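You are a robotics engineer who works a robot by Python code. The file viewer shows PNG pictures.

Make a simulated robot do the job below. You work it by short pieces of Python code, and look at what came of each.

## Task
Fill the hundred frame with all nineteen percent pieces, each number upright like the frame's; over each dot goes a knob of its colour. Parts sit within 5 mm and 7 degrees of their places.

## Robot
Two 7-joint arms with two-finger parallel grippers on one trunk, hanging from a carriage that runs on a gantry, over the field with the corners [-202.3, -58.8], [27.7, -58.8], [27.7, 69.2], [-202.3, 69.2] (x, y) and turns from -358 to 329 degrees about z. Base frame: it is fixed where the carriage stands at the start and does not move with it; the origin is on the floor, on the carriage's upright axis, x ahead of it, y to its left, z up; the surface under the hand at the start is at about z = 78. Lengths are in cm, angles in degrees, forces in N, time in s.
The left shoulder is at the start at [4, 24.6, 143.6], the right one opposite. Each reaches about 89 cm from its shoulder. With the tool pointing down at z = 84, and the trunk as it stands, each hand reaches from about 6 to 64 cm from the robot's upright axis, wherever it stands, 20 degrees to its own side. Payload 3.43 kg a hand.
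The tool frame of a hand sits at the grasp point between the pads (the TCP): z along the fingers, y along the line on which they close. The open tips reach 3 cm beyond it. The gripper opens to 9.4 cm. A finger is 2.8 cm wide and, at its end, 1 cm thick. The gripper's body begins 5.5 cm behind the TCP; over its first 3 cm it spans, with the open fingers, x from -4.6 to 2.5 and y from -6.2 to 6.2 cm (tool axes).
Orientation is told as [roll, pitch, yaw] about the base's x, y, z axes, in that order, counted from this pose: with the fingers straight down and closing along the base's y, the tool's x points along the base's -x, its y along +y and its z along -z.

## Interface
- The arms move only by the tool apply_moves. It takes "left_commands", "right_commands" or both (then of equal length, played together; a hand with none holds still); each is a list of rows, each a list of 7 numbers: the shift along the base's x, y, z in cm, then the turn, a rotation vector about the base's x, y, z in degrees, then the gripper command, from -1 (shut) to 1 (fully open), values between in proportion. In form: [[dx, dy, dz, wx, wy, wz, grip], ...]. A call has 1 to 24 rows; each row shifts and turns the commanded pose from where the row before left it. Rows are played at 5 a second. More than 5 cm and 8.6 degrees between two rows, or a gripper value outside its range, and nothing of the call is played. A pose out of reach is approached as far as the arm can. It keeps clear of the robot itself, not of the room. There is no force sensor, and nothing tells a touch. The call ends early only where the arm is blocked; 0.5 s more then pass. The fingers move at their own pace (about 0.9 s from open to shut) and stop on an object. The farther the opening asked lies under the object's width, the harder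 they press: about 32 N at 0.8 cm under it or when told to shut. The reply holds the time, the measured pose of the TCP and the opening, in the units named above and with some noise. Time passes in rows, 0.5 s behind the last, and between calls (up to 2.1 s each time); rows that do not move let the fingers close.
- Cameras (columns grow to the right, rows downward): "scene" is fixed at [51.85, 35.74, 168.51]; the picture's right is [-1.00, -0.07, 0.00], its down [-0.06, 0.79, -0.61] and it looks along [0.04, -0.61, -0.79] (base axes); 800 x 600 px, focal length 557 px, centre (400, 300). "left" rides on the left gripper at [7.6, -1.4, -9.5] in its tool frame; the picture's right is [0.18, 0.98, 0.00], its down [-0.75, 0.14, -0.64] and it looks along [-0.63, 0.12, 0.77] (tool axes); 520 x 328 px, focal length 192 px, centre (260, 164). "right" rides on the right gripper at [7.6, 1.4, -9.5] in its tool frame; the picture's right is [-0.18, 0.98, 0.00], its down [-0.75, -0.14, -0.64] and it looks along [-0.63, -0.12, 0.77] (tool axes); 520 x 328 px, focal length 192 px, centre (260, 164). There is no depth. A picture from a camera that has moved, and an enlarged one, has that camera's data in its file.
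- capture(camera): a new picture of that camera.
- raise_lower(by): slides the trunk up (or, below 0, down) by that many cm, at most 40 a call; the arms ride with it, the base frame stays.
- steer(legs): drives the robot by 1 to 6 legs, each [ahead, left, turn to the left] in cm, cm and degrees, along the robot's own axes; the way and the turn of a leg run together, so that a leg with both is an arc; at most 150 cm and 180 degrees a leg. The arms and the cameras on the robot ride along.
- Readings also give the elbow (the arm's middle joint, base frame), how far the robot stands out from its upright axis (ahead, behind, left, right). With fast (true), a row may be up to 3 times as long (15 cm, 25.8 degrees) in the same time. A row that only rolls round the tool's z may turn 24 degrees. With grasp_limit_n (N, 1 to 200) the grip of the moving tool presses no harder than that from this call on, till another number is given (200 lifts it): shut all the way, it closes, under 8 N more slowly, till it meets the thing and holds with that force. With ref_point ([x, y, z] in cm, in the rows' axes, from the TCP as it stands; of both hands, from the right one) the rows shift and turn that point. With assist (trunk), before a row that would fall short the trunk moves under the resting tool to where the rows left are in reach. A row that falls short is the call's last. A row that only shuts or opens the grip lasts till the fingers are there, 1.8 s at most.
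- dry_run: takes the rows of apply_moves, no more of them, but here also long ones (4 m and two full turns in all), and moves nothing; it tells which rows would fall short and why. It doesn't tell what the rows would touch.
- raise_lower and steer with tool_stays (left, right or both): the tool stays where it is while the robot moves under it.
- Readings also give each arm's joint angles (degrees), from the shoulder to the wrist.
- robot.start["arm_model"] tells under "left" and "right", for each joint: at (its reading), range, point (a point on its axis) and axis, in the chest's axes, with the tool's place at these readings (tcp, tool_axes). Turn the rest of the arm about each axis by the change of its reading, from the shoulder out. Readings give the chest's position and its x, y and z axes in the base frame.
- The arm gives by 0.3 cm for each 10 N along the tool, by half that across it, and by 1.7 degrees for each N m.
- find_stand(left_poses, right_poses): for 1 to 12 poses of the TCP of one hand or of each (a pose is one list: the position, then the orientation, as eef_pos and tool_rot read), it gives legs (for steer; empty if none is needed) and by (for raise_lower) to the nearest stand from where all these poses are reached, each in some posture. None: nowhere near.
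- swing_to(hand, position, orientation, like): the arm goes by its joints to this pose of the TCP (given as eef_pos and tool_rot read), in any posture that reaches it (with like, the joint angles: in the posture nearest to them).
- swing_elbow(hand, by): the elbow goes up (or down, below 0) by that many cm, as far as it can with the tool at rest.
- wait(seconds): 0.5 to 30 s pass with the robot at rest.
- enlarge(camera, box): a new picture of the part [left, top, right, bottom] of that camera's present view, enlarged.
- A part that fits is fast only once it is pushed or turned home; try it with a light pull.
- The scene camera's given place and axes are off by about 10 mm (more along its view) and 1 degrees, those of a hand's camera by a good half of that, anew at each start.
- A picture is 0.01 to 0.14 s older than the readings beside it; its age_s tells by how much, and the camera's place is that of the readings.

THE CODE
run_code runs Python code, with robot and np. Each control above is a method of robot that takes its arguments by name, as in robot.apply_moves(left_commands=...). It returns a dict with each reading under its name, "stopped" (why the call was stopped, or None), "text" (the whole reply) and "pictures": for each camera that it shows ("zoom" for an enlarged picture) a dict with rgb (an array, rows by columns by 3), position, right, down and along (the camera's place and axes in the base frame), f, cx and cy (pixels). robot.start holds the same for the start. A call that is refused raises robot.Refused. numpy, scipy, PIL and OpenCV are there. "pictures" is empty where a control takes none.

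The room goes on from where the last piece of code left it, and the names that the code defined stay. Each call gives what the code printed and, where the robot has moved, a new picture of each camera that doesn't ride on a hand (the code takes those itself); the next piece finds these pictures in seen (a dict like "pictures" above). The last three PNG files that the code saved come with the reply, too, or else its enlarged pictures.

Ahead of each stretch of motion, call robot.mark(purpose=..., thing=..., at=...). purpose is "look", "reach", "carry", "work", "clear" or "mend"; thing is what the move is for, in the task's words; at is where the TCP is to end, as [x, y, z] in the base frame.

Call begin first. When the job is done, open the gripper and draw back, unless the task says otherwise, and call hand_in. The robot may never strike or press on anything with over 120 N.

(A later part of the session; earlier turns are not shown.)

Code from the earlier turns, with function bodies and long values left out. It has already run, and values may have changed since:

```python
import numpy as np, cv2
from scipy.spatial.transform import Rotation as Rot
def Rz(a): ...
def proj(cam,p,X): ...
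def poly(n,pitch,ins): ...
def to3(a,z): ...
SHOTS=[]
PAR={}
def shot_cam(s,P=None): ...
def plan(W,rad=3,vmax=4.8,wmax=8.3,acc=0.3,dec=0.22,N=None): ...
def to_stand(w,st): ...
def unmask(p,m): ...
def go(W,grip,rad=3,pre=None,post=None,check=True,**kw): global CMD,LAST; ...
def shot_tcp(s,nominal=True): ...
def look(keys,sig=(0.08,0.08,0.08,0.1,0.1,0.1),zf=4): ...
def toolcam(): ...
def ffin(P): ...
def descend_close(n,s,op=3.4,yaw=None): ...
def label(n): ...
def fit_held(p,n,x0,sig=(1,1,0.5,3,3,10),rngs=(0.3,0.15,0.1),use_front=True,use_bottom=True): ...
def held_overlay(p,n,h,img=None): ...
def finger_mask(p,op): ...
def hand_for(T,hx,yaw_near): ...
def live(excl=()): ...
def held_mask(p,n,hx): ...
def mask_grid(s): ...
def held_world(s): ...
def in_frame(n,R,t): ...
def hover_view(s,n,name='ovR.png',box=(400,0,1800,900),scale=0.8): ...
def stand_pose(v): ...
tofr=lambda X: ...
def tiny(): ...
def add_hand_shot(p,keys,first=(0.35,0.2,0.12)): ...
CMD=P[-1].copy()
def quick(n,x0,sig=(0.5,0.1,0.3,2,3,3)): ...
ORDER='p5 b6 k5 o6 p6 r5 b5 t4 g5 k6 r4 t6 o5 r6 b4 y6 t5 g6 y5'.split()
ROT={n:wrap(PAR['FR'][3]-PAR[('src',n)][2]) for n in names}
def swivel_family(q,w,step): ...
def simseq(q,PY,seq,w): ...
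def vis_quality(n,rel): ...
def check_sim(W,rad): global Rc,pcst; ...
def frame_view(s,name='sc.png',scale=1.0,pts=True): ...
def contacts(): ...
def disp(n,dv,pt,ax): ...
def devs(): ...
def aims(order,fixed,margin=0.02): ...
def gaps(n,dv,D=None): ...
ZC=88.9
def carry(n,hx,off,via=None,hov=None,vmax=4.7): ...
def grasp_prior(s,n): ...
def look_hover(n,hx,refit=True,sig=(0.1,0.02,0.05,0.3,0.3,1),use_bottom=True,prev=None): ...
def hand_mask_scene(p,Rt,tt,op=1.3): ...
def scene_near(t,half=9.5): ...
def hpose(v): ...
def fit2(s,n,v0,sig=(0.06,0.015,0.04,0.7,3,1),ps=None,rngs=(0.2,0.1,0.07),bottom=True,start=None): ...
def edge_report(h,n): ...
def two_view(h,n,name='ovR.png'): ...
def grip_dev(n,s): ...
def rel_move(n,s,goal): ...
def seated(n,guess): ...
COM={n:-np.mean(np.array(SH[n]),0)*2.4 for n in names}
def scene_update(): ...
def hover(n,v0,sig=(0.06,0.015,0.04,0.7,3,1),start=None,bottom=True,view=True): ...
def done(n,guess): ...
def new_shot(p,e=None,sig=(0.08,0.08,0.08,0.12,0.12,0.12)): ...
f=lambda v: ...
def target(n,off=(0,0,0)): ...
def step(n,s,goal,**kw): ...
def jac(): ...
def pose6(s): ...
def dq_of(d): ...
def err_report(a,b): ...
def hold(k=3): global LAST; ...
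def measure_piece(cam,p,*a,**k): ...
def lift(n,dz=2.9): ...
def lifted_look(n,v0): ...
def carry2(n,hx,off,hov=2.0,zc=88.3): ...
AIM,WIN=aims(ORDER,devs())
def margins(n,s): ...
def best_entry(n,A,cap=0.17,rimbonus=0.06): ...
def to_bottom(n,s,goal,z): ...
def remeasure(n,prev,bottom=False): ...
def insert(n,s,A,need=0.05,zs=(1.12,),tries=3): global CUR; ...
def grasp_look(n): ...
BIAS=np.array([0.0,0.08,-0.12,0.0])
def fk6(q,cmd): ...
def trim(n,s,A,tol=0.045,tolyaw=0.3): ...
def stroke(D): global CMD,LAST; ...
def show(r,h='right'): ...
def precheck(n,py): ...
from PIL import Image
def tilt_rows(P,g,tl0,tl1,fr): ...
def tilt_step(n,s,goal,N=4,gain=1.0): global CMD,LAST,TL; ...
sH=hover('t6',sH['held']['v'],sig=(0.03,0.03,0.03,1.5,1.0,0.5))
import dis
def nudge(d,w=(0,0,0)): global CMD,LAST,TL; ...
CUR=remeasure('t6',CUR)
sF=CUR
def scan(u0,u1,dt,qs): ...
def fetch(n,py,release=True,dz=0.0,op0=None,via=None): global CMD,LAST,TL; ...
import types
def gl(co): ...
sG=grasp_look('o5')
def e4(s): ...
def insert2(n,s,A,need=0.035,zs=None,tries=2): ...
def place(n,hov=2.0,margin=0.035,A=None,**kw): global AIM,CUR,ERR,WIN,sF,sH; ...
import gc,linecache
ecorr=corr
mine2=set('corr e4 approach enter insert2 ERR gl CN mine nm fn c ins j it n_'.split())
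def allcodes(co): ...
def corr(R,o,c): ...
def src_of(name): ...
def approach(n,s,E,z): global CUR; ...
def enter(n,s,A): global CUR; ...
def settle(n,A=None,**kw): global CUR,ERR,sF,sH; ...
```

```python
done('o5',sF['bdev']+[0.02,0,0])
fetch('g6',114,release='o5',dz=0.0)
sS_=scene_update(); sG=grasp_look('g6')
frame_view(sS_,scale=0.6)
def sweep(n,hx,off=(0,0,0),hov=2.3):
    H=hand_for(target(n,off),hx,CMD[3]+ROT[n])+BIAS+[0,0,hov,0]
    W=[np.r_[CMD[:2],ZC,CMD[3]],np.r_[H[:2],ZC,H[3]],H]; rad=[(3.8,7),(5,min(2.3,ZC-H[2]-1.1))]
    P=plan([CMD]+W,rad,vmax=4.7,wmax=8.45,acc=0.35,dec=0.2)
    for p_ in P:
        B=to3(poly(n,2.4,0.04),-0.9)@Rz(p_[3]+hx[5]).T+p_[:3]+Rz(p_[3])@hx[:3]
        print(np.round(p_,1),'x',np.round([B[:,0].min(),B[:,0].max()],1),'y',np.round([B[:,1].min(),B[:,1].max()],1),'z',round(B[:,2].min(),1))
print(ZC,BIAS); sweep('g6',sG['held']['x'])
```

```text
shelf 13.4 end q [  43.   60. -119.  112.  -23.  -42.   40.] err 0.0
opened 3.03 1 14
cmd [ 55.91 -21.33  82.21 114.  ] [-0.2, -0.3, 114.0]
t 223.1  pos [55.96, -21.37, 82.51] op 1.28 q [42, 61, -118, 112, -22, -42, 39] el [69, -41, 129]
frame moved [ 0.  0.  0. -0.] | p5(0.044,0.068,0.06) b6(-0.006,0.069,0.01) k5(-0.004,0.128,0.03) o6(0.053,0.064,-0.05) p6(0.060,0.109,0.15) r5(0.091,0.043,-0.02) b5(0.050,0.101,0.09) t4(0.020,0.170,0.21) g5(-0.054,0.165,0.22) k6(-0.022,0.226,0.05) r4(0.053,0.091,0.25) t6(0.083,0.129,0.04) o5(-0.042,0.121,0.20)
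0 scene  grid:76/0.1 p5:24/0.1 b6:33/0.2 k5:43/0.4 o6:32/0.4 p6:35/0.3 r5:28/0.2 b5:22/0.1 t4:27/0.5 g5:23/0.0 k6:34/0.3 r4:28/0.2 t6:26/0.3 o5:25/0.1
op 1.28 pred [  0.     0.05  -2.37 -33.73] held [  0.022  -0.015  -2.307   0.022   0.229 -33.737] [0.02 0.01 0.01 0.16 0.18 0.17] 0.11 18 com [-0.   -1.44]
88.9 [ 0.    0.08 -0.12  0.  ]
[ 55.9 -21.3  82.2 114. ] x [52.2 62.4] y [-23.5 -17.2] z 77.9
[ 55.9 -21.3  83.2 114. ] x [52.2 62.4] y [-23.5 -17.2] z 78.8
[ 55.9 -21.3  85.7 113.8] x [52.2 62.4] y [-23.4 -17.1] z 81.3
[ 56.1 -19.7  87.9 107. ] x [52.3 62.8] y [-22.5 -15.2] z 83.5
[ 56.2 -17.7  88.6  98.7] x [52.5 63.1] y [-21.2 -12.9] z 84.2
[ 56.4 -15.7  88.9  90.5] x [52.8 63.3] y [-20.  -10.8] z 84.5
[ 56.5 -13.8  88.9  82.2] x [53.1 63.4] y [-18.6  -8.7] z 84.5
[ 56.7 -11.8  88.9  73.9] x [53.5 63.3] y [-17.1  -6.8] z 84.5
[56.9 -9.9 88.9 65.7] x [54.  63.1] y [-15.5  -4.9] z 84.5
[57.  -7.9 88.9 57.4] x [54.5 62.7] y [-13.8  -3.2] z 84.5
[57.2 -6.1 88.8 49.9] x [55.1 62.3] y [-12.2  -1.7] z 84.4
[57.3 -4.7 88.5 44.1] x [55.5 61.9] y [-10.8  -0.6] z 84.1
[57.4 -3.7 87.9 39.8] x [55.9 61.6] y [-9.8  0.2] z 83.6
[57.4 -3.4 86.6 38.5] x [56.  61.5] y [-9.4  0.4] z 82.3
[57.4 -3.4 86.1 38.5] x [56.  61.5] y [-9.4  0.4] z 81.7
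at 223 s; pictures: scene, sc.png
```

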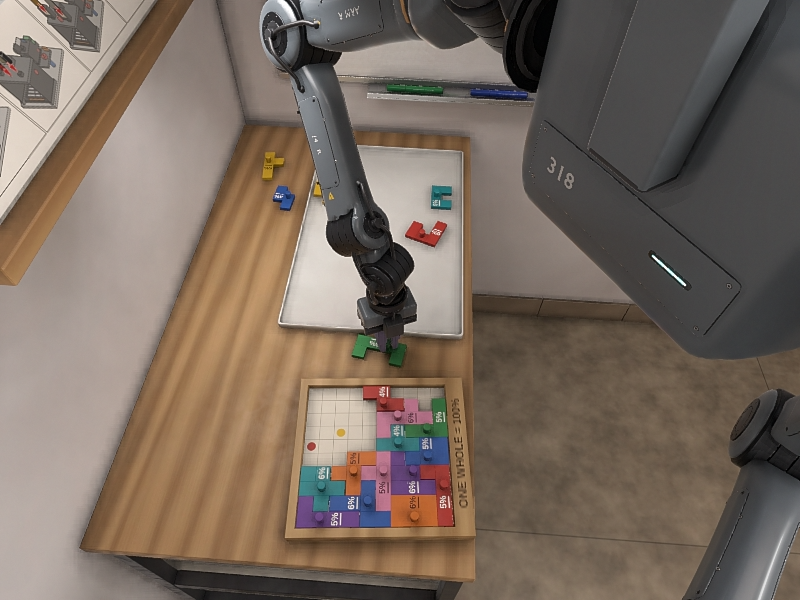

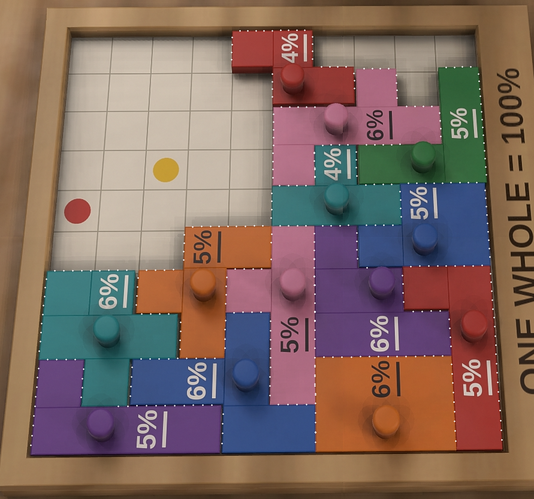

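```python
def place(n,hov=2.3,margin=0.035,A=None,**kw):
    global AIM,WIN
    AIM,WIN=aims(ORDER,devs(),margin); A=AIM[n] if A is None else np.array(A); E,m=best_entry(n,A)
    print('aim',np.round(A,3),{k:[None if w is None else float(w) for w in v] for k,v in WIN.items() if v!=[None,None]})
    carry(n,sG['held']['x'],E,hov=hov)
    settle(n,A,**kw)
place('g6')
```

```text
aim [0.015 0.153 0.   ] {'g6': [None, 0.16], 'y6': [None, 0.16], 'b4': [None, 0.28], 'r6': [0.18, 0.16], 't5': [0.13, 0.16], 'y5': [0.13, 0.23]}
shelf 13.0 end q [ 43.  38. -95. 105. -62. -43. 142.] err 0.0
14 rows; cmd [57.5  -3.28 86.05 38.7 ]
t 226.3  pos [57.39, -3.39, 86.51] op 1.28 q [44, 38, -97, 106, -62, -43, 144] el [71, -28, 123]
1 right [ 0.04  0.05 -0.03 -0.05 -0.06 -0.04] grid:13/0.1 b6:23/0.3 k5:19/0.2 o6:28/0.2 p6:36/0.2 t4:21/0.1 k6:33/0.5 r4:17/0.1 o5:10/0.1
op 1.28 cmd-true [ 0.235  0.198 -0.301  0.149] sd [0.006 0.006 0.005 0.033 0.037 0.018] held [  0.037  -0.022  -2.313   0.104   0.342 -33.768] [0.01 0.01 0.01 0.2  0.33 0.14] 0.13 [21, 8]
grip dev [-0.085  0.011  2.475  0.021 -0.149  0.071] bottom z 2.55..2.58 bottom dev [-0.088  0.006  0.021] gaps [ 9.    -0.06   0.186 -0.026] ['', 'r4', 'o5', 'r4']
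entry [0.125 0.112 0.181] [0.17  0.083]
4 rows; cmd [57.63 -3.18 84.69 38.77]
t 227.4  pos [57.6, -3.43, 84.89] op 1.28 q [44, 38, -97, 103, -59, -43, 141] el [70, -28, 122]
2 right [ 0.05  0.02  0.01  0.12 -0.21  0.01] grid:16/0.1 b6:20/0.3 k5:17/0.2 o6:19/0.1 p6:36/0.2 b5:10/0.2 t4:17/0.4 k6:22/0.6 r4:17/0.1
op 1.28 cmd-true [ 0.114  0.185 -0.096  0.162] sd [0.005 0.004 0.004 0.027 0.033 0.015] held [  0.035  -0.023  -2.31    0.133   0.27  -33.766] [0.01 0.01 0.01 0.14 0.29 0.11] 0.13 [18, 8]
grip dev [ 0.166  0.1    0.908  0.078 -0.074  0.026] bottom z 0.99..1.01 bottom dev [0.165 0.097 0.078] gaps [9.    0.202 0.096 0.065] ['', 'r4', 'o5', 'r4']
   step [ 0.124  0.098 -1.364  0.067] err [ 0.121  0.013 -0.205  0.011 -0.001 -0.013]
   margins [0.065 9.   ]
t 228.1  pos [57.38, -3.38, 83.78] op 1.28 q [43, 37, -97, 102, -57, -43, 139] el [70, -28, 122]
3 right [-0.   -0.04  0.06 -0.    0.04  0.03] grid:21/0.1 b6:16/0.1 k5:13/0.4 o6:15/0.3 p6:36/0.3 b5:10/0.2 t4:17/0.4 k6:21/0.6 r4:17/0.1
op 1.28 cmd-true [ 0.171  0.233 -0.079 -0.05 ] sd [0.004 0.003 0.003 0.024 0.032 0.015] held [  0.032  -0.025  -2.299   0.211   0.273 -33.777] [0.01 0.01 0.01 0.14 0.3  0.11] 0.26 [18, 8]
grip dev [-0.049  0.099  0.01   0.115 -0.046  0.176] bottom z 0.09..0.11 bottom dev [-0.055  0.097  0.115] gaps [ 9.    -0.01   0.097  0.066] ['', 'r4', 'o5', 'r4']
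   step [-0.152  0.033 -0.892 -0.165] err [-0.057 -0.047 -0.018 -0.044  0.101  0.212]
at 228 s; pictures: scene, ovR.png
```

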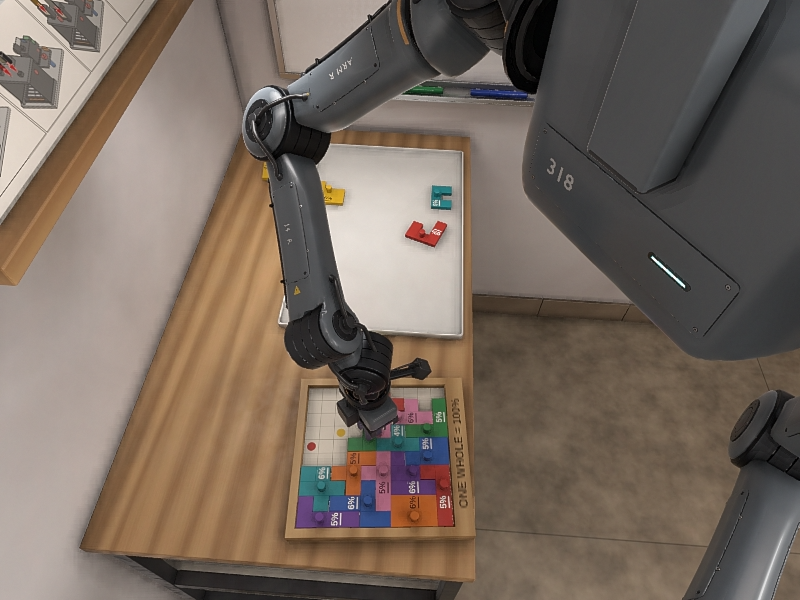

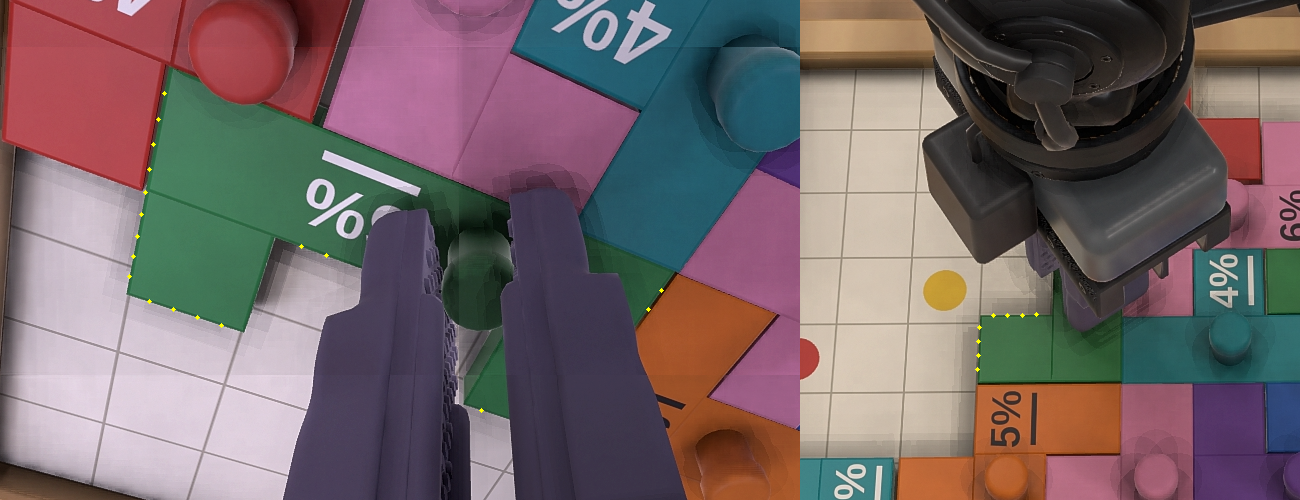

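```python
for py in (5,25): precheck('y6',py)
done('g6',sF['bdev'])
fetch('y6',18,release='g6',dz=-0.05)
sS_=scene_update(); sG=grasp_look('y6')
frame_view(sS_,scale=0.6)
```

```text
y6 pick 5 psi 99.2 shelf 12.4 q pick [  21.   79. -114.   59.    2.   21.  124.] q place [  49.   38. -101.   97.  -55.  -36.   75.] err 0.02
y6 pick 25 psi 119.2 shelf 12.2 q pick [  22.   79. -115.   59.    3.   21.  105.] q place [  50.   38. -102.   97.  -54.  -35.   56.] err 0.02
shelf 12.8 end q [  22.   79. -115.   59.    3.   21.  111.] err 0.0
opened 2.99 1 17
cmd [ 72.9  -62.41  82.66  18.  ] [-0.3, -0.1, 17.9]
t 234.4  pos [72.95, -62.46, 82.7] op 1.26 q [22, 79, -116, 59, 3, 20, 112] el [64, -49, 135]
frame moved [-0.     0.     0.    -0.001] | p5(0.035,0.050,0.49) b6(-0.001,0.070,0.08) k5(-0.003,0.129,0.03) o6(0.053,0.064,-0.04) p6(0.059,0.109,0.13) r5(0.093,0.043,-0.01) b5(0.025,0.101,0.04) t4(-0.010,0.171,0.21) g5(-0.053,0.165,0.22) k6(-0.017,0.224,0.01) r4(0.010,0.090,0.20) t6(0.086,0.128,0.04) o5(-0.036,0.133,0.25) g6(0.043,0.191,0.22)
0 scene  grid:55/0.0 p5:24/0.4 b6:33/0.2 k5:43/0.4 o6:32/0.4 p6:35/0.3 r5:28/0.2 b5:22/0.1 t4:27/0.3 g5:23/0.0 k6:34/0.3 r4:29/0.2 t6:26/0.4 o5:25/0.2 g6:30/0.1
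op 1.26 pred [  -0.05   -0.11   -2.23 -107.42] held [   0.025   -0.01    -2.215    0.088   -0.023 -107.506] [0.05 0.01 0.03 0.28 0.2  0.23] 0.02 10 com [0.12 0.38]
at 234 s; pictures: scene, sc.png
```

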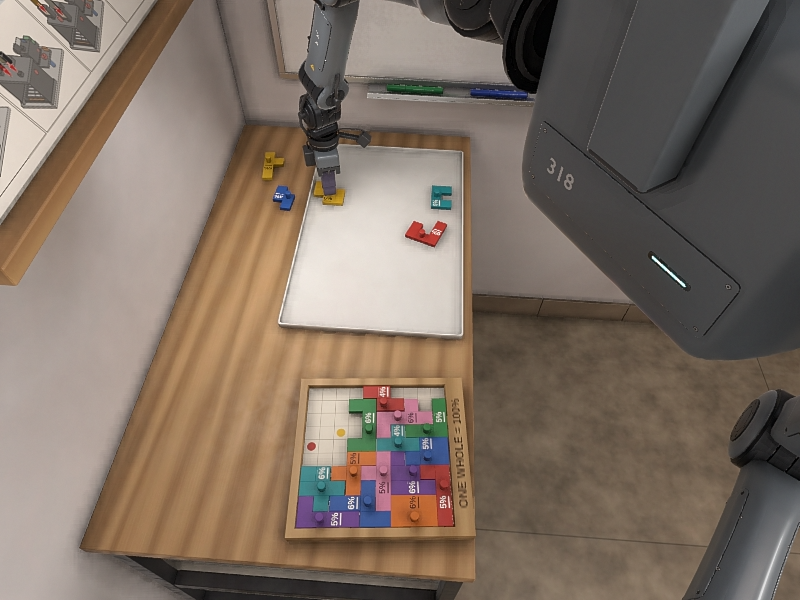

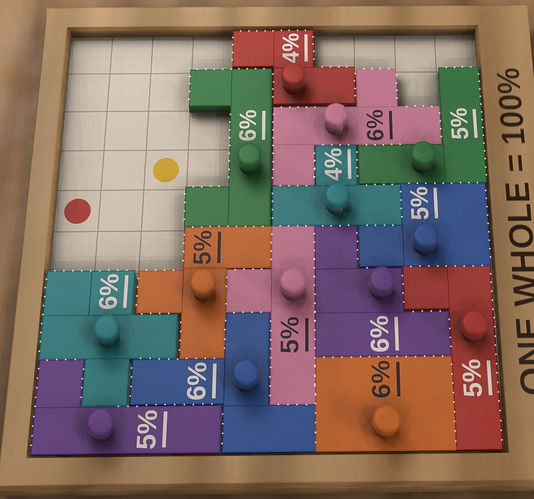

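```python
place('y6')
```

```text
aim [0.011 0.159 0.   ] {'y6': [None, 0.15], 'b4': [None, 0.31], 'r6': [0.14, 0.13], 't5': [0.13, 0.16], 'y5': [0.14, 0.23]}
shelf 11.9 end q [ 50.  39. -99. 101. -59. -36.  65.] err 0.0
18 rows; cmd [ 62.31  -2.8   85.96 112.48]
t 238.4  pos [62.16, -3.07, 85.95] op 1.26 q [48, 40, -97, 101, -59, -37, 64] el [72, -28, 125]
1 right [ 0.08 -0.14  0.02  0.02  0.05  0.01] grid:32/0.1 b5:17/0.2 t4:17/0.2 g5:20/0.1 k6:25/0.2 r4:24/0.4 t6:12/0.3 g6:21/0.2
op 1.26 cmd-true [0.172 0.19  0.03  0.031] sd [0.004 0.004 0.005 0.031 0.025 0.016] held [   0.037   -0.008   -2.254    0.195   -0.228 -107.629] [0.01 0.01 0.01 0.2  0.35 0.09] 0.25 [23, 20]
grip dev [-0.047  0.124  2.111  0.065  0.15   0.142] bottom z 2.19..2.22 bottom dev [-0.052  0.13   0.065] gaps [ 9.    -0.012  0.15   0.006] ['', 'g6', 'g6', 'g6']
entry [0.123 0.207 0.183] [0.17 0.08]
4 rows; cmd [ 62.43  -2.73  84.86 112.6 ]
t 239.4  pos [62.5, -2.96, 85.02] op 1.26 q [48, 39, -97, 99, -57, -37, 62] el [72, -28, 125]
2 right [-0.09  0.04 -0.    0.04 -0.06 -0.  ] grid:28/0.0 b5:16/0.1 t4:17/0.1 g5:17/0.1 k6:25/0.1 r4:25/0.4 t6:11/0.2 g6:17/0.1
op 1.26 cmd-true [-0.021  0.231 -0.141  0.17 ] sd [0.003 0.004 0.005 0.03  0.022 0.014] held [   0.033   -0.016   -2.234    0.342   -0.06  -107.474] [0.02 0.01 0.01 0.22 0.52 0.11] 0.24 [17, 7]
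grip dev [ 0.275  0.127  1.206  0.197 -0.019  0.227] bottom z 1.28..1.31 bottom dev [0.267 0.126 0.197] gaps [ 9.     0.316  0.161 -0.001] ['', 'g6', 'g6', 'g6']
   step [ 0.119  0.069 -1.096  0.117] err [ 0.193 -0.041  0.171  0.035 -0.003 -0.139]
   margins [-0.001  9.   ]
t 239.9  pos [62.41, -2.99, 84.97] op 1.26 q [48, 39, -99, 99, -57, -37, 63] el [72, -28, 124]
3 right [ 0.04 -0.15  0.01 -0.06  0.04  0.01] grid:28/0.1 b5:17/0.1 t4:17/0.1 g5:17/0.1 k6:25/0.1 r4:24/0.4 t6:11/0.1 g6:17/0.1
op 1.26 cmd-true [-0.011  0.267 -0.168  0.069] sd [0.003 0.003 0.005 0.029 0.021 0.013] held [   0.035   -0.022   -2.223    0.418   -0.015 -107.452] [0.02 0.01 0.01 0.21 0.52 0.1 ] 0.16 [17, 7]
grip dev [ 0.169  0.149  1.101  0.192 -0.041  0.257] bottom z 1.18..1.21 bottom dev [0.16  0.148 0.192] gaps [9.    0.21  0.139 0.02 ] ['', 'g6', 'g6', 'g6']
   step [-0.103  0.043 -0.142 -0.129] err [-0.01  -0.036  0.027  0.047 -0.024  0.101]
   margins [0.02 9.  ]
t 240.4  pos [62.34, -2.84, 84.93] op 1.26 q [48, 39, -99, 99, -57, -37, 63] el [72, -28, 124]
4 right [-0.02  0.02 -0.03 -0.    0.    0.08] grid:28/0.1 b5:17/0.1 t4:17/0.1 g5:15/0.1 k6:25/0.2 r4:23/0.4 t6:10/0.1 g6:17/0.1
op 1.26 cmd-true [-0.018  0.203 -0.197  0.035] sd [0.003 0.003 0.005 0.03  0.022 0.013] held [   0.039   -0.025   -2.22     0.467    0.061 -107.418] [0.02 0.01 0.01 0.21 0.52 0.1 ] 0.08 [17, 7]
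grip dev [ 0.17   0.24   1.102  0.239 -0.133  0.306] bottom z 1.17..1.22 bottom dev [0.159 0.235 0.239] gaps [9.    0.208 0.054 0.105] ['', 'g6', 'g6', 'g6']
   step [-0.014  0.022 -0.032 -0.02 ] err [ 0.008  0.064  0.03  -0.008  0.024  0.034]
   margins [0.054 9.   ]
t 241.2  pos [62.22, -2.87, 83.85] op 1.26 q [47, 38, -99, 98, -55, -37, 62] el [72, -27, 124]
5 right [ 0.04  0.02 -0.05  0.02  0.06 -0.12] grid:29/0.6 b5:15/0.1 t4:16/0.2 g5:13/0.1 k6:25/0.2 r4:21/0.4 t6:12/0.1 g6:17/2.3
op 1.26 cmd-true [ 0.086  0.104 -0.163 -0.149] sd [0.003 0.003 0.004 0.029 0.02  0.013] held [   0.031   -0.025   -2.218    0.483    0.216 -107.407] [0.02 0.01 0.01 0.21 0.52 0.1 ] 0.07 [17, 7]
grip dev [-0.059  0.266  0.014  0.214 -0.275  0.338] bottom z 0.07..0.14 bottom dev [-0.071  0.256  0.214] gaps [ 9.    -0.013  0.031  0.128] ['', 'g6', 'g6', 'g6']
   step [-0.127 -0.085 -1.056 -0.219] err [-0.104  0.099 -0.034  0.005  0.063  0.184]
at 241 s; pictures: scene, ovR.png
```

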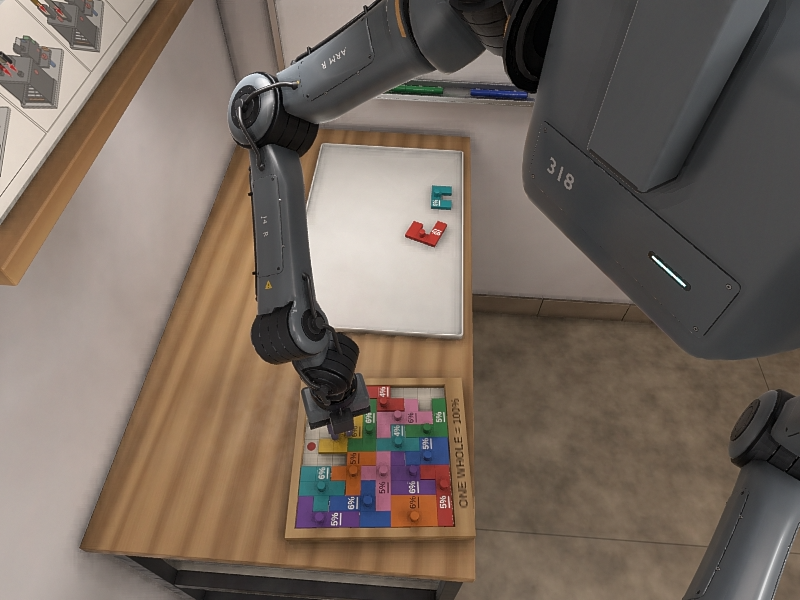

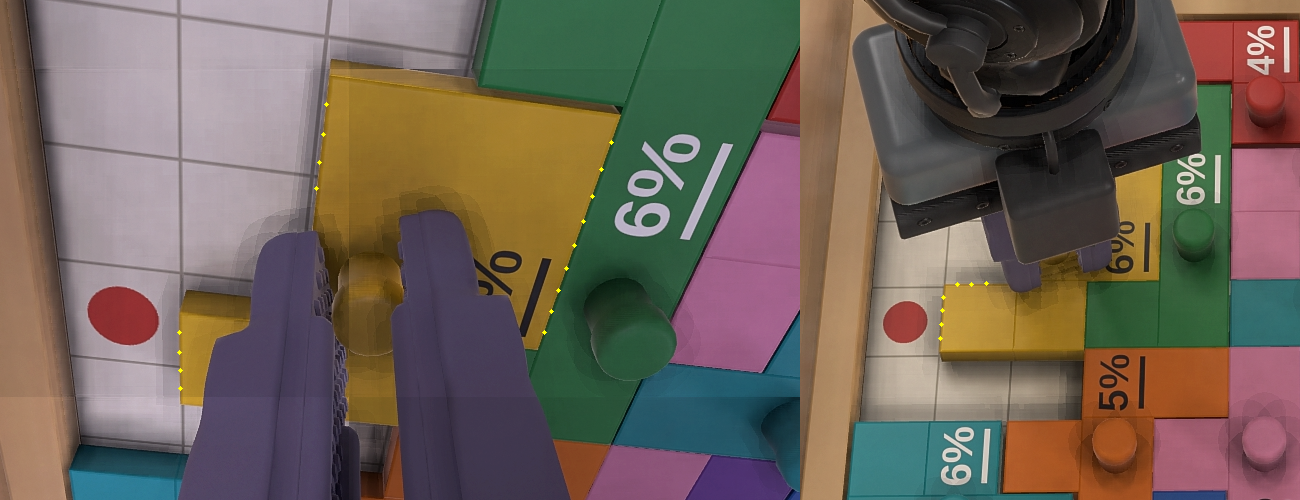

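```python
def trim2(n,s,A):
    global CUR
    dv=grip_dev(n,s); c=ecorr(ERR); d=np.array(rel_move(n,s,(A[0],A[1],min(dv[2],0.02),A[2])))+c*[1,1,0,1]
    nudge(d); CUR=remeasure(n,s); ERR.append(e4(CUR)); return CUR
sF=trim2('y6',sF,(-0.02,0.09,0.0)); tiny()
```

```text
t 241.5  pos [62.16, -3.0, 83.78] op 1.26 q [47, 38, -99, 98, -55, -37, 62] el [72, -27, 124]
6 right [ 0.04  0.   -0.14  0.   -0.    0.04] grid:28/0.5 b5:15/0.1 t4:16/0.1 g5:11/0.0 k6:24/0.3 r4:23/0.4 t6:11/0.2 g6:17/1.9
op 1.26 cmd-true [ 0.088  0.067 -0.161 -0.203] sd [0.003 0.003 0.004 0.029 0.021 0.013] held [   0.028   -0.024   -2.218    0.484    0.278 -107.38 ] [0.02 0.01 0.01 0.21 0.52 0.1 ] 0.04 [17, 7]
grip dev [-0.052  0.19   0.012  0.26  -0.322  0.31 ] bottom z 0.07..0.14 bottom dev [-0.063  0.179  0.26 ] gaps [ 9.    -0.003  0.108  0.047] ['', 'g6', 'g6', 'g6']
   step [ 0.015 -0.11   0.    -0.035] err [-0.002  0.037 -0.002  0.014 -0.009  0.054]
at 242 s; pictures: scene, tiny.png
```

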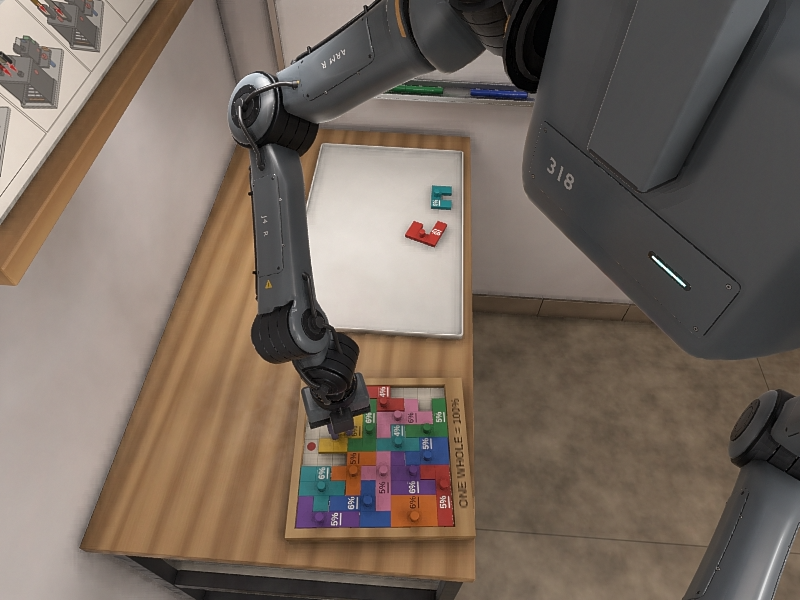

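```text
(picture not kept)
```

```python
d_=np.array(rel_move('y6',sF,(-0.02,0.085,0.012,0.1))); nudge(d_); CUR=remeasure('y6',sF); sF=CUR; tiny()
```

```text
t 241.9  pos [62.15, -3.04, 83.87] op 1.26 q [47, 39, -99, 98, -55, -37, 62] el [71, -28, 124]
7 right [ 0.04 -0.05 -0.18  0.06  0.19 -0.07] grid:28/0.8 b5:15/0.1 t4:16/0.2 g5:13/0.1 k6:25/0.3 r4:23/0.2 t6:11/0.1 g6:16/3.2
op 1.26 cmd-true [ 0.128  0.073 -0.153  0.095] sd [0.003 0.003 0.004 0.029 0.02  0.013] held [   0.02    -0.022   -2.217    0.5      0.363 -107.369] [0.02 0.01 0.01 0.21 0.52 0.1 ] 0.05 [17, 7]
grip dev [-0.061  0.075  0.005 -0.187 -0.368  0.334] bottom z 0.05..0.14 bottom dev [-0.073  0.062 -0.187] gaps [ 9.    -0.017  0.201 -0.052] ['', 'g6', 'g6', 'g6']
   step [ 0.04  -0.102 -0.    -0.16 ] err [-0.04  -0.006 -0.008  0.036  0.036 -0.298]
at 242 s; pictures: scene, tiny.png
```

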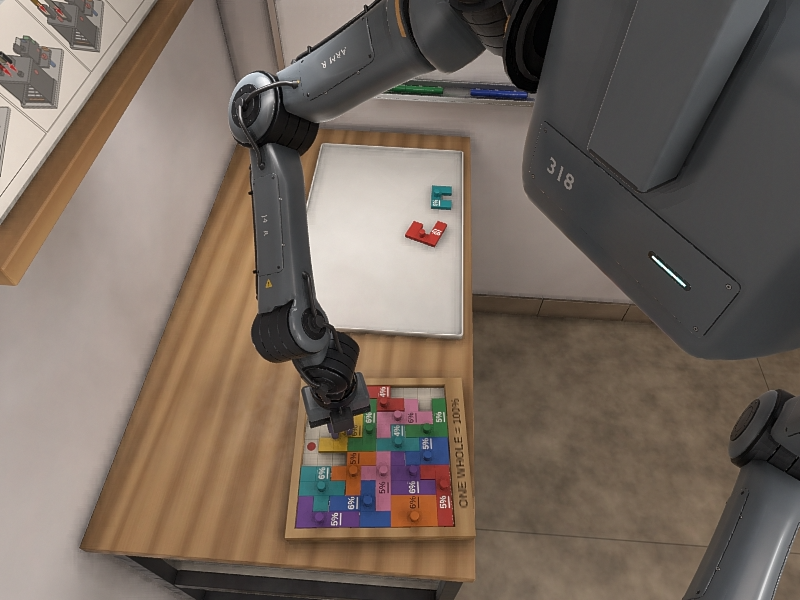

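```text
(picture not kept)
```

```python
for py in (90,95,100,105,250,266): precheck('b4',py)
for py in (140,146,150): precheck('r6',py)
print(COM['r6'],COM['t5'],COM['y5'],ROT)
```

```text
b4 pick 90 psi 9.3 shelf 11.7 q pick [  26.   69. -108.   39.  -11.   32.   34.] q place [ 41.  47. -93. 101. -53. -39. 157.] err 0.02
b4 pick 95 psi 14.3 shelf 11.6 q pick [  26.   69. -109.   39.  -11.   32.   30.] q place [ 41.  47. -94. 101. -53. -39. 152.] err 0.02
b4 pick 100 psi 19.3 shelf 11.6 q pick [  27.   69. -109.   39.  -10.   32.   25.] q place [ 41.  47. -94. 101. -52. -39. 147.] err 0.01
b4 pick 105 psi 24.3 shelf 11.6 q pick [  27.   69. -109.   39.  -10.   32.   20.] q place [ 42.  47. -95. 102. -52. -38. 142.] err 0.01
b4 pick 250 psi 169.3 shelf 10.1 q pick [  32.   68. -123.   39.   -1.   32. -115.] q place [  52.   45. -109.  102.  -48.  -35.    3.] err 0.01
b4 pick 266 psi 185.3 shelf 9.8 q pick [  33.   68. -124.   39.   -0.   32. -130.] q place [  53.   44. -110.  102.  -47.  -34.  -12.] err 0.02
r6 pick 140 psi 76.1 shelf 12.9 q pick [  20.   80. -131.   99.   21.  -17.  -16.] q place [ 49.  36. -95.  89. -57. -32.  93.] err 0.02
r6 pick 146 psi 82.1 shelf 12.8 q pick [  21.   80. -131.   99.   21.  -17.  -22.] q place [ 49.  36. -96.  89. -57. -31.  87.] err 0.02
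r6 pick 150 psi 86.1 shelf 12.8 q pick [  21.   80. -132.   99.   21.  -17.  -26.] q place [ 49.  35. -96.  89. -57. -31.  83.] err 0.02
[-1.6  0.4] [-0.96 -0.  ] [0.96 0.48] {'y5': np.float64(-92.51831696929182), 'b4': np.float64(-80.67785666379804), 'o6': np.float64(96.72221981572932), 'k6': np.float64(86.1847427144325), 'g6': np.float64(-75.53699281832826), 'p6': np.float64(-85.89880048349053), 'k5': np.float64(4.842929584544436), 'p5': np.float64(94.83059398509226), 'b5': np.float64(-85.23845866839562), 't5': np.float64(4.761234396127634), 'y6': np.float64(94.19247804845901), 'r5': np.float64(184.79365640255156), 't4': np.float64(21.66684168454418), 'r6': np.float64(-63.88651871903515), 't6': np.float64(4.798138710154063), 'g5': np.float64(4.786347295245747), 'b6': np.float64(-85.1744380844291), 'o5': np.float64(-85.21375793523245), 'r4': np.float64(4.7433975864393005)}
at 242 s; pictures: none, as the robot has not moved
```

```python
done('y6',sF['bdev'])
fetch('b4',96,release='y6',dz=-0.05)
sS_=scene_update(); sG=grasp_look('b4')
frame_view(sS_,scale=0.6)
```

```text
shelf 11.6 end q [  27.   69. -109.   39.  -11.   32.   29.] err 0.0
opened 2.98 1 17
cmd [ 82.15 -60.21  82.16  96.  ] [-0.2, -0.3, 96.1]
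t 248.4  pos [82.23, -60.35, 82.35] op 1.27 q [26, 69, -108, 39, -11, 32, 28] el [66, -46, 130]
frame moved [0. 0. 0. 0.] | p5(0.037,0.047,0.47) b6(-0.002,0.070,0.07) k5(-0.004,0.129,0.02) o6(0.053,0.064,-0.05) p6(0.059,0.109,0.13) r5(0.091,0.044,-0.03) b5(0.024,0.100,0.05) t4(-0.013,0.172,0.20) g5(-0.053,0.166,0.22) k6(-0.018,0.225,0.03) r4(-0.002,0.086,0.15) t6(0.087,0.134,-0.10) o5(-0.043,0.136,0.10) g6(-0.035,0.158,-0.01) y6(-0.077,0.080,-0.34)
0 scene  grid:27/0.1 p5:24/0.5 b6:33/0.2 k5:42/0.4 o6:32/0.4 p6:35/0.4 r5:28/0.2 b5:22/0.1 t4:26/0.2 g5:23/0.0 k6:34/0.3 r4:29/0.2 t6:24/0.2 o5:25/0.1 g6:17/0.1 y6:26/0.1
op 1.27 pred [  0.09   0.09  -2.25 -10.66] held [ -0.048  -0.019  -2.187  -0.217   0.264 -10.724] [0.02 0.01 0.03 0.25 0.19 0.21] 0.04 11 com [-0.22 -1.18]
at 248 s; pictures: scene, sc.png
```

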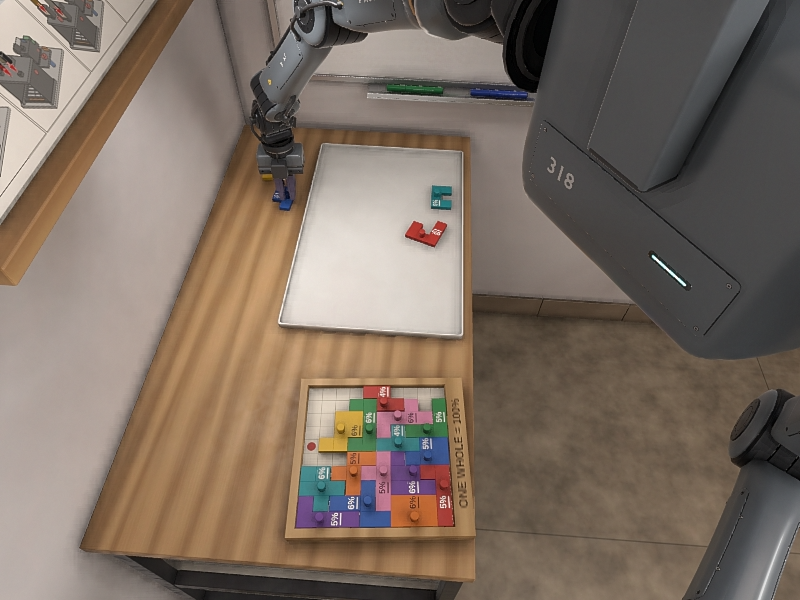

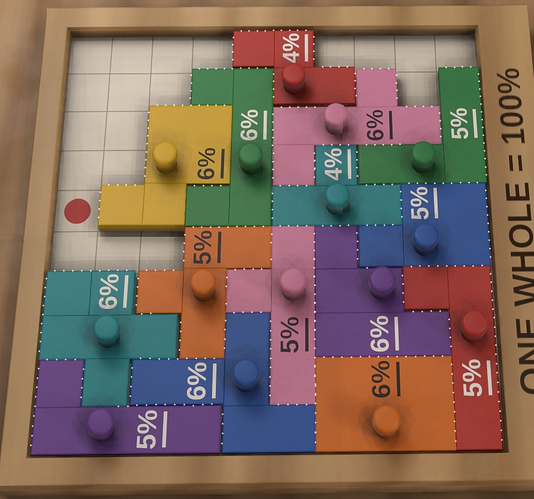

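```python
place('b4',A=(0.0,0.035,0.0))
```

```text
aim [0.    0.035 0.   ] {'b4': [None, 0.23], 'r6': [0.19, 0.13], 't5': [0.19, 0.16], 'y5': [0.14, 0.23]}
shelf 11.5 end q [ 44.  48. -95. 105. -56. -38. 155.] err 0.0
18 rows; cmd [62.73 -7.73 85.93 15.48]
t 252.4  pos [62.43, -7.96, 86.22] op 1.27 q [44, 48, -95, 106, -56, -39, 156] el [71, -33, 126]
1 right [ 0.   -0.09 -0.05 -0.03 -0.16 -0.1 ] p5:19/0.5 b6:15/0.3 k5:18/0.3 k6:12/0.3 r4:15/0.2 t6:21/0.3 o5:22/0.2 g6:37/0.4 y6:21/0.2
op 1.27 cmd-true [ 0.384  0.278 -0.172  0.018] sd [0.008 0.007 0.012 0.038 0.051 0.027] held [ -0.045  -0.024  -2.215  -0.233   0.314 -10.85 ] [0.01 0.01 0.02 0.43 0.4  0.19] 0.18 [19, 10]
grip dev [-0.291 -0.16   2.324 -0.145 -0.398  0.187] bottom z 2.40..2.45 bottom dev [-0.298 -0.174 -0.145] gaps [ 9.    -0.233  0.328 -0.102] ['', 'r4', 'y6', 'rim']
entry [ 0.096  0.008 -0.   ] [0.17  0.143]
4 rows; cmd [62.96 -7.57 84.75 15.64]
t 253.4  pos [62.77, -7.81, 84.95] op 1.27 q [43, 47, -95, 104, -54, -38, 154] el [71, -33, 125]
2 right [ 0.01 -0.1  -0.1   0.03 -0.11  0.07] p5:15/0.3 b6:11/0.2 k5:15/0.1 k6:11/0.3 r4:17/0.3 t6:21/0.2 o5:22/0.2 g6:31/0.3 y6:19/0.2
op 1.27 cmd-true [ 0.206  0.177 -0.174  0.157] sd [0.006 0.005 0.01  0.034 0.045 0.022] held [ -0.049  -0.027  -2.215  -0.279   0.043 -10.842] [0.02 0.01 0.02 0.24 0.54 0.2 ] 0.07 [9, 6]
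grip dev [ 0.129  0.059  1.142 -0.121 -0.358 -0.102] bottom z 1.23..1.26 bottom dev [ 0.133  0.046 -0.121] gaps [9.    0.204 0.106 0.118] ['', 'r4', 'y6', 'rim']
   step [ 0.225  0.154 -1.184  0.155] err [ 0.178  0.101  0.002  0.035 -0.011 -0.139]
   margins [0.106 0.118]
t 254.3  pos [62.8, -7.85, 83.91] op 1.27 q [42, 47, -95, 102, -52, -38, 152] el [70, -32, 125]
3 right [-0.01 -0.14  0.03  0.01 -0.01 -0.  ] p5:13/0.2 b6:12/0.2 k5:12/0.1 k6:12/0.2 r4:15/0.1 t6:20/0.2 o5:19/0.1 g6:27/0.2 y6:19/0.3
op 1.27 cmd-true [ 0.13   0.201 -0.224  0.175] sd [0.005 0.004 0.009 0.032 0.042 0.022] held [ -0.055  -0.028  -2.216  -0.3     0.157 -10.845] [0.02 0.01 0.02 0.24 0.36 0.19] 0.04 [10, 6]
grip dev [ 0.054  0.01   0.085 -0.127 -0.374 -0.004] bottom z 0.17..0.20 bottom dev [ 0.054 -0.003 -0.127] gaps [9.    0.124 0.155 0.069] ['', 'r4', 'y6', 'rim']
   step [-0.142 -0.029 -1.106  0.015] err [ 0.075 -0.024  0.05   0.027 -0.008 -0.018]
at 254 s; pictures: scene, ovR.png
```

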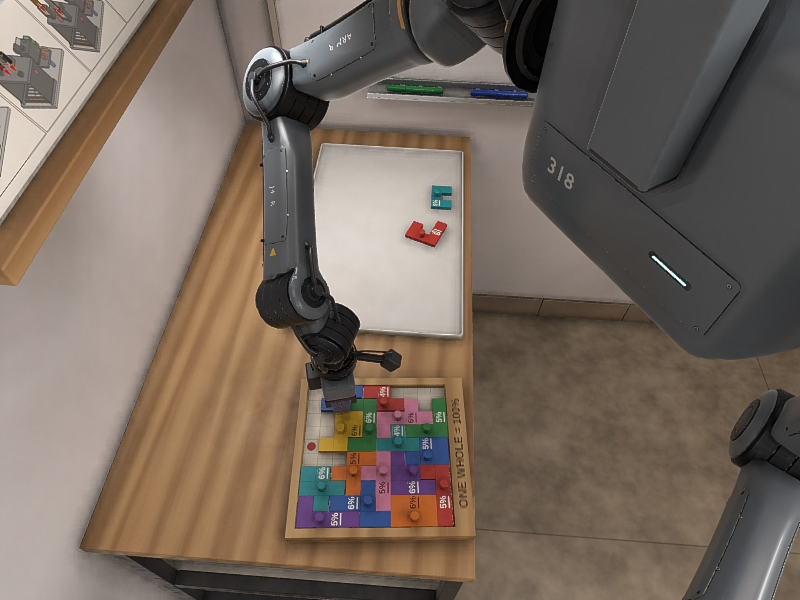

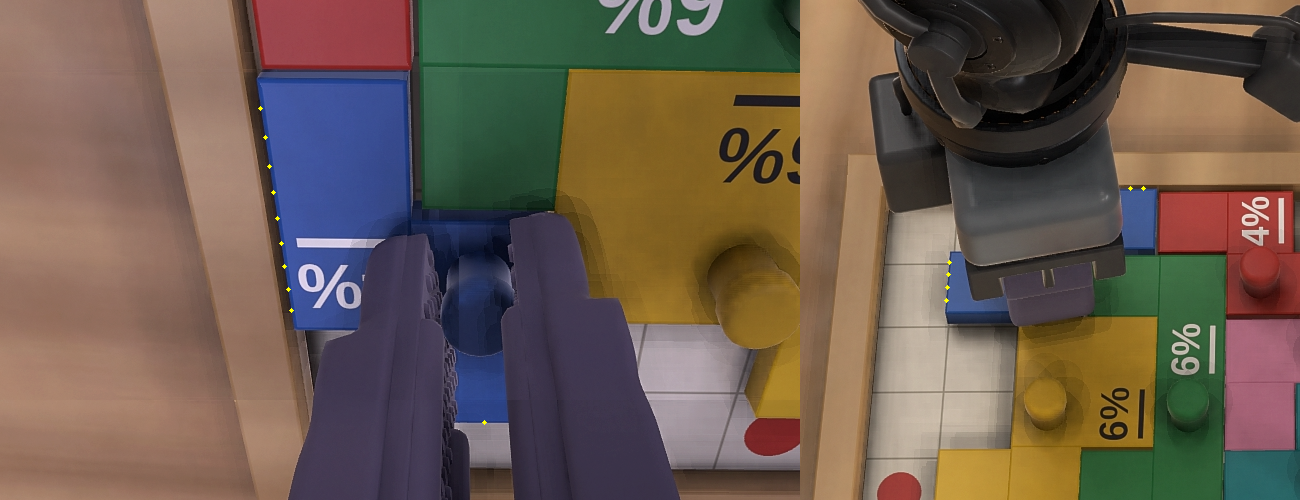

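```python
print({k_:np.round(v_,3) for k_,v_ in PAR.items() if isinstance(k_,str)})
done('b4',sF['bdev'])
fetch('r6',145,release='b4',dz=-0.03)
sS_=scene_update(); sG=grasp_look('r6')
frame_view(sS_,scale=0.6)
```

```text
{'scene': array([ 0.972, -0.368,  0.232, -0.559,  0.797, -0.416]), 'left': array([ 0.254, -0.283,  0.265, -0.295,  0.09 , -0.267]), 'right': array([-0.434, -0.059,  0.51 ,  0.378,  0.339, -0.375]), 'FR': array([55.913,  0.012, 79.421,  4.759]), 'G': array([2.4  , 0.041, 0.897]), 'zs': array([78.011, 78.51 ]), 'fing': array([1.349, 0.082, 2.945]), 'zd': array([0.096]), 'GL': array([-0.003, -0.002,  0.015, -0.002, -0.001, -0.002, -0.001, -0.001, -0.001, -0.003, -0.002,  0.015, -0.002, -0.001, -0.002, -0.001, -0.001, -0.001])}
shelf 13.1 end q [  22.   80. -133.   99.   21.  -17.  -21.] err 0.0
opened 3.0 1 20
cmd [ 50.6  -49.92  82.68 145.  ] [0.0, -0.1, 144.9]
t 261.3  pos [50.75, -50.24, 82.86] op 1.3 q [12, 82, -121, 99, 19, -16, -22] el [62, -51, 136]
frame moved [0. 0. 0. 0.] | p5(0.035,0.048,0.47) b6(-0.002,0.070,0.07) k5(-0.003,0.128,0.04) o6(0.053,0.064,-0.05) p6(0.059,0.109,0.13) r5(0.093,0.043,-0.01) b5(0.025,0.101,0.04) t4(-0.011,0.172,0.21) g5(-0.053,0.165,0.22) k6(-0.017,0.225,0.02) r4(0.001,0.086,0.17) t6(0.086,0.134,-0.10) o5(-0.043,0.136,0.09) g6(-0.037,0.157,-0.16) y6(-0.077,0.078,-0.35) b4(0.049,-0.010,0.04)
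0 scene  grid:13/0.1 p5:24/0.4 b6:33/0.2 k5:44/0.4 o6:32/0.4 p6:35/0.4 r5:28/0.2 b5:22/0.1 t4:27/0.3 g5:23/0.0 k6:33/0.3 r4:29/0.3 t6:24/0.2 o5:25/0.1 g6:17/0.1 y6:25/0.1 b4:21/0.1
op 1.3 pred [  0.22  -0.13  -2.32 -76.34] held [  0.145  -0.013  -2.217  -0.083   0.086 -76.314] [0.01 0.01 0.02 0.17 0.16 0.09] 0.13 23 com [0.01 1.65]
at 261 s; pictures: scene, sc.png
```

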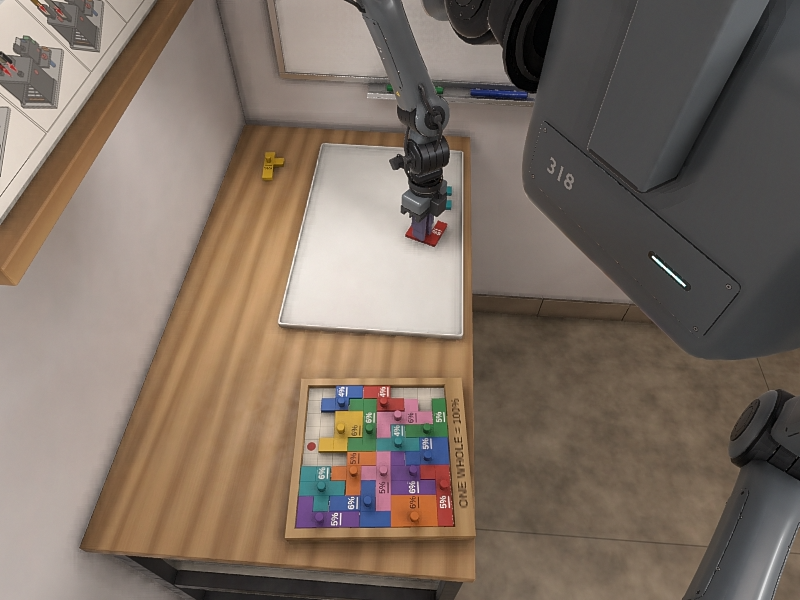

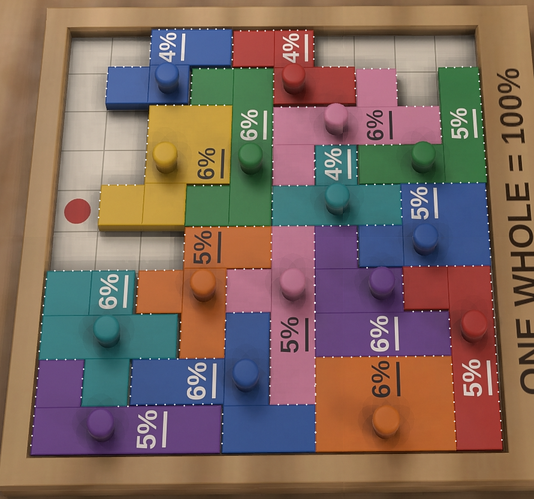

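```python
p_=sS_['p']; cam_=shot_cam(sS_); FRz=PAR['FR'][2]
def fr3(x,y,z): 
    return PAR['FR'][:3]+Rz(PAR['FR'][3])@np.array([x,y,z])
img=p_['rgb'].astype(np.float32)
from scipy.ndimage import map_coordinates
def prof(fn,ts):
    out=[]
    for t in ts:
        uv=proj(cam_,p_,np.array(fn(t))); out.append([map_coordinates(img[...,c_],[uv[:,1]-0.5,uv[:,0]-0.5],order=1).mean() for c_ in range(3)])
    return np.array(out)
# far-side (-y) wall, seen face on: brightness against height on the wall plane
ts=np.arange(-0.2,2.0,0.05)
pr_=prof(lambda z:[fr3(x,-12.035,z) for x in np.linspace(8,11,12)],ts)
print([(round(t,2),int(v.mean())) for t,v in zip(ts,pr_)])
u=proj(cam_,p_,np.array([fr3(14.5,-15,1),fr3(6,-9,0)])); lo=u.min(0).astype(int)-10; hi=u.max(0).astype(int)+10
Image.fromarray(p_['rgb'][lo[1]:hi[1],lo[0]:hi[0]]).resize(((hi[0]-lo[0])*3,(hi[1]-lo[1])*3),Image.LANCZOS).save('rim.png')
```

```text
[(np.float64(-0.2), 75), (np.float64(-0.15), 72), (np.float64(-0.1), 60), (np.float64(-0.05), 57), (np.float64(-0.0), 54), (np.float64(0.05), 46), (np.float64(0.1), 45), (np.float64(0.15), 47), (np.float64(0.2), 49), (np.float64(0.25), 51), (np.float64(0.3), 53), (np.float64(0.35), 54), (np.float64(0.4), 57), (np.float64(0.45), 61), (np.float64(0.5), 64), (np.float64(0.55), 66), (np.float64(0.6), 70), (np.float64(0.65), 73), (np.float64(0.7), 78), (np.float64(0.75), 86), (np.float64(0.8), 95), (np.float64(0.85), 97), (np.float64(0.9), 96), (np.float64(0.95), 95), (np.float64(1.0), 95), (np.float64(1.05), 95), (np.float64(1.1), 97), (np.float64(1.15), 96), (np.float64(1.2), 103), (np.float64(1.25), 128), (np.float64(1.3), 143), (np.float64(1.35), 152), (np.float64(1.4), 152), (np.float64(1.45), 152), (np.float64(1.5), 152), (np.float64(1.55), 153), (np.float64(1.6), 153), (np.float64(1.65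), 153), (np.float64(1.7), 153), (np.float64(1.75), 153), (np.float64(1.8), 153), (np.float64(1.85), 153), (np.float64(1.9), 153), (np.float64(1.95), 153)]
at 261 s; pictures: rim.png
```

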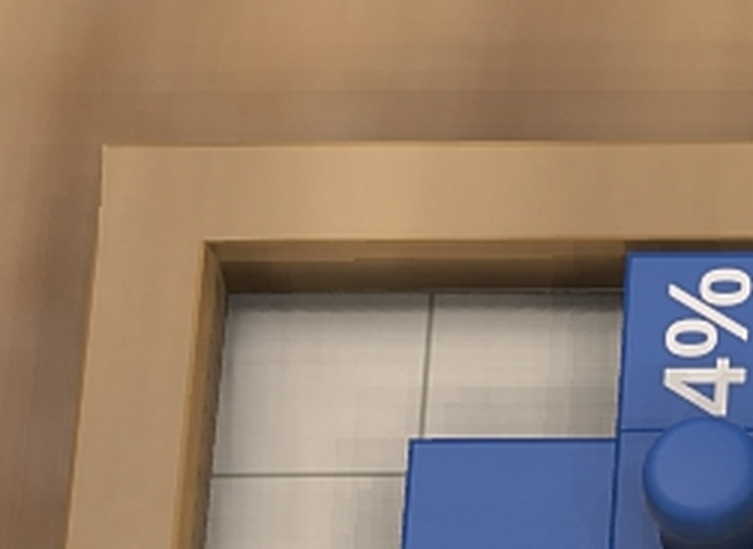

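```python
place('r6',A=(-0.01,0.075,-0.1))
```

```text
aim [-0.01   0.075 -0.1  ] {'r6': [0.19, 0.13], 't5': [0.1, 0.15], 'y5': [0.14, 0.23]}
shelf 13.4 end q [ 46.  37. -87.  92. -64. -35.  89.] err 0.0
17 rows; cmd [66.73 -0.3  85.96 80.72]
t 265.2  pos [66.91, -0.43, 86.48] op 1.3 q [45, 38, -86, 93, -64, -36, 89] el [71, -27, 124]
1 right [ 0.13 -0.04  0.05 -0.   -0.01  0.01] p5:14/0.5 b6:29/0.1 k5:18/0.1 p6:17/0.1 t6:13/0.3 o5:13/0.1 g6:15/0.6 y6:22/0.1 b4:11/0.1
op 1.3 cmd-true [-0.02   0.017 -0.371  0.003] sd [0.008 0.009 0.016 0.046 0.048 0.03 ] held [  0.168  -0.003  -2.241  -0.222  -0.077 -76.313] [0.01 0.01 0.01 0.18 0.25 0.07] 0.23 [39, 28]
grip dev [ 0.019  0.138  2.528 -0.356  0.063 -0.376] bottom z 2.58..2.63 bottom dev [ 0.033  0.14  -0.356] gaps [ 0.02   0.161 -0.021  0.177] ['rim', 'o5', 'y6', 'y6']
entry [-0.01   0.038 -0.401] [0.12 0.08]
4 rows; cmd [66.74 -0.35 84.59 80.7 ]
t 266.2  pos [66.72, -0.58, 84.81] op 1.3 q [44, 37, -87, 91, -62, -36, 86] el [71, -27, 123]
2 right [ 0.03 -0.07  0.04  0.04  0.05  0.02] b6:30/0.2 k5:17/0.1 p6:13/0.1 t6:13/0.1 o5:17/0.1 g6:13/0.5 y6:15/0.0 b4:13/0.2
op 1.3 cmd-true [-0.017  0.222 -0.237 -0.003] sd [0.006 0.007 0.013 0.041 0.045 0.026] held [  0.168  -0.001  -2.238  -0.165  -0.187 -76.348] [0.01 0.01 0.01 0.16 0.25 0.08] 0.4 [25, 14]
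grip dev [ 0.004 -0.116  1.023 -0.409  0.236 -0.405] bottom z 1.08..1.14 bottom dev [ 0.018 -0.107 -0.409] gaps [ 0.031  0.15   0.225 -0.066] ['rim', 'o5', 'y6', 'y6']
   step [ 0.01  -0.052 -1.373 -0.024] err [-0.004 -0.205 -0.134  0.056 -0.054  0.005]
   margins [-0.066  0.031]
t 266.6  pos [66.78, -0.55, 84.91] op 1.3 q [44, 37, -86, 91, -62, -36, 87] el [71, -27, 123]
3 right [ 0.16 -0.05  0.06 -0.04 -0.04 -0.05] b6:30/0.1 k5:17/0.1 p6:14/0.1 t6:14/0.1 o5:17/0.1 g6:13/0.5 y6:15/0.0 b4:13/0.1
op 1.3 cmd-true [-0.004  0.224 -0.269  0.027] sd [0.006 0.006 0.012 0.039 0.042 0.024] held [  0.17   -0.003  -2.238  -0.198  -0.3   -76.285] [0.01 0.01 0.01 0.16 0.24 0.08] 0.26 [25, 14]
grip dev [-0.015 -0.014  1.099 -0.347  0.371 -0.469] bottom z 1.14..1.22 bottom dev [ 0.002 -0.001 -0.347] gaps [0.052 0.132 0.122 0.035] ['rim', 'o5', 'y6', 'y6']
   step [-0.018  0.097  0.044  0.03 ] err [-0.012 -0.001  0.032  0.034 -0.002 -0.03 ]
   margins [0.035 0.052]
t 267.3  pos [66.79, -0.42, 84.0] op 1.31 q [43, 36, -87, 89, -60, -36, 85] el [70, -27, 123]
4 right [ 0.02  0.03  0.01  0.02 -0.05 -0.02] b6:24/0.1 k5:17/0.0 p6:12/0.1 t6:16/0.1 o5:16/0.1 g6:11/0.4 y6:14/0.0 b4:11/0.1
op 1.31 cmd-true [-0.025  0.245 -0.235  0.297] sd [0.005 0.006 0.011 0.039 0.04  0.024] held [  0.163  -0.003  -2.218  -0.029  -0.083 -76.288] [0.01 0.01 0.01 0.17 0.25 0.08] 0.23 [25, 5]
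grip dev [ 0.016  0.012  0.023 -0.378  0.149 -0.265] bottom z 0.09..0.13 bottom dev [ 0.025  0.017 -0.378] gaps [0.026 0.156 0.103 0.057] ['rim', 'o5', 'y6', 'y6']
   step [ 0.007  0.059 -1.062  0.24 ] err [ 0.021 -0.022 -0.034 -0.05  -0.015 -0.27 ]
at 267 s; pictures: scene, ovR.png
```

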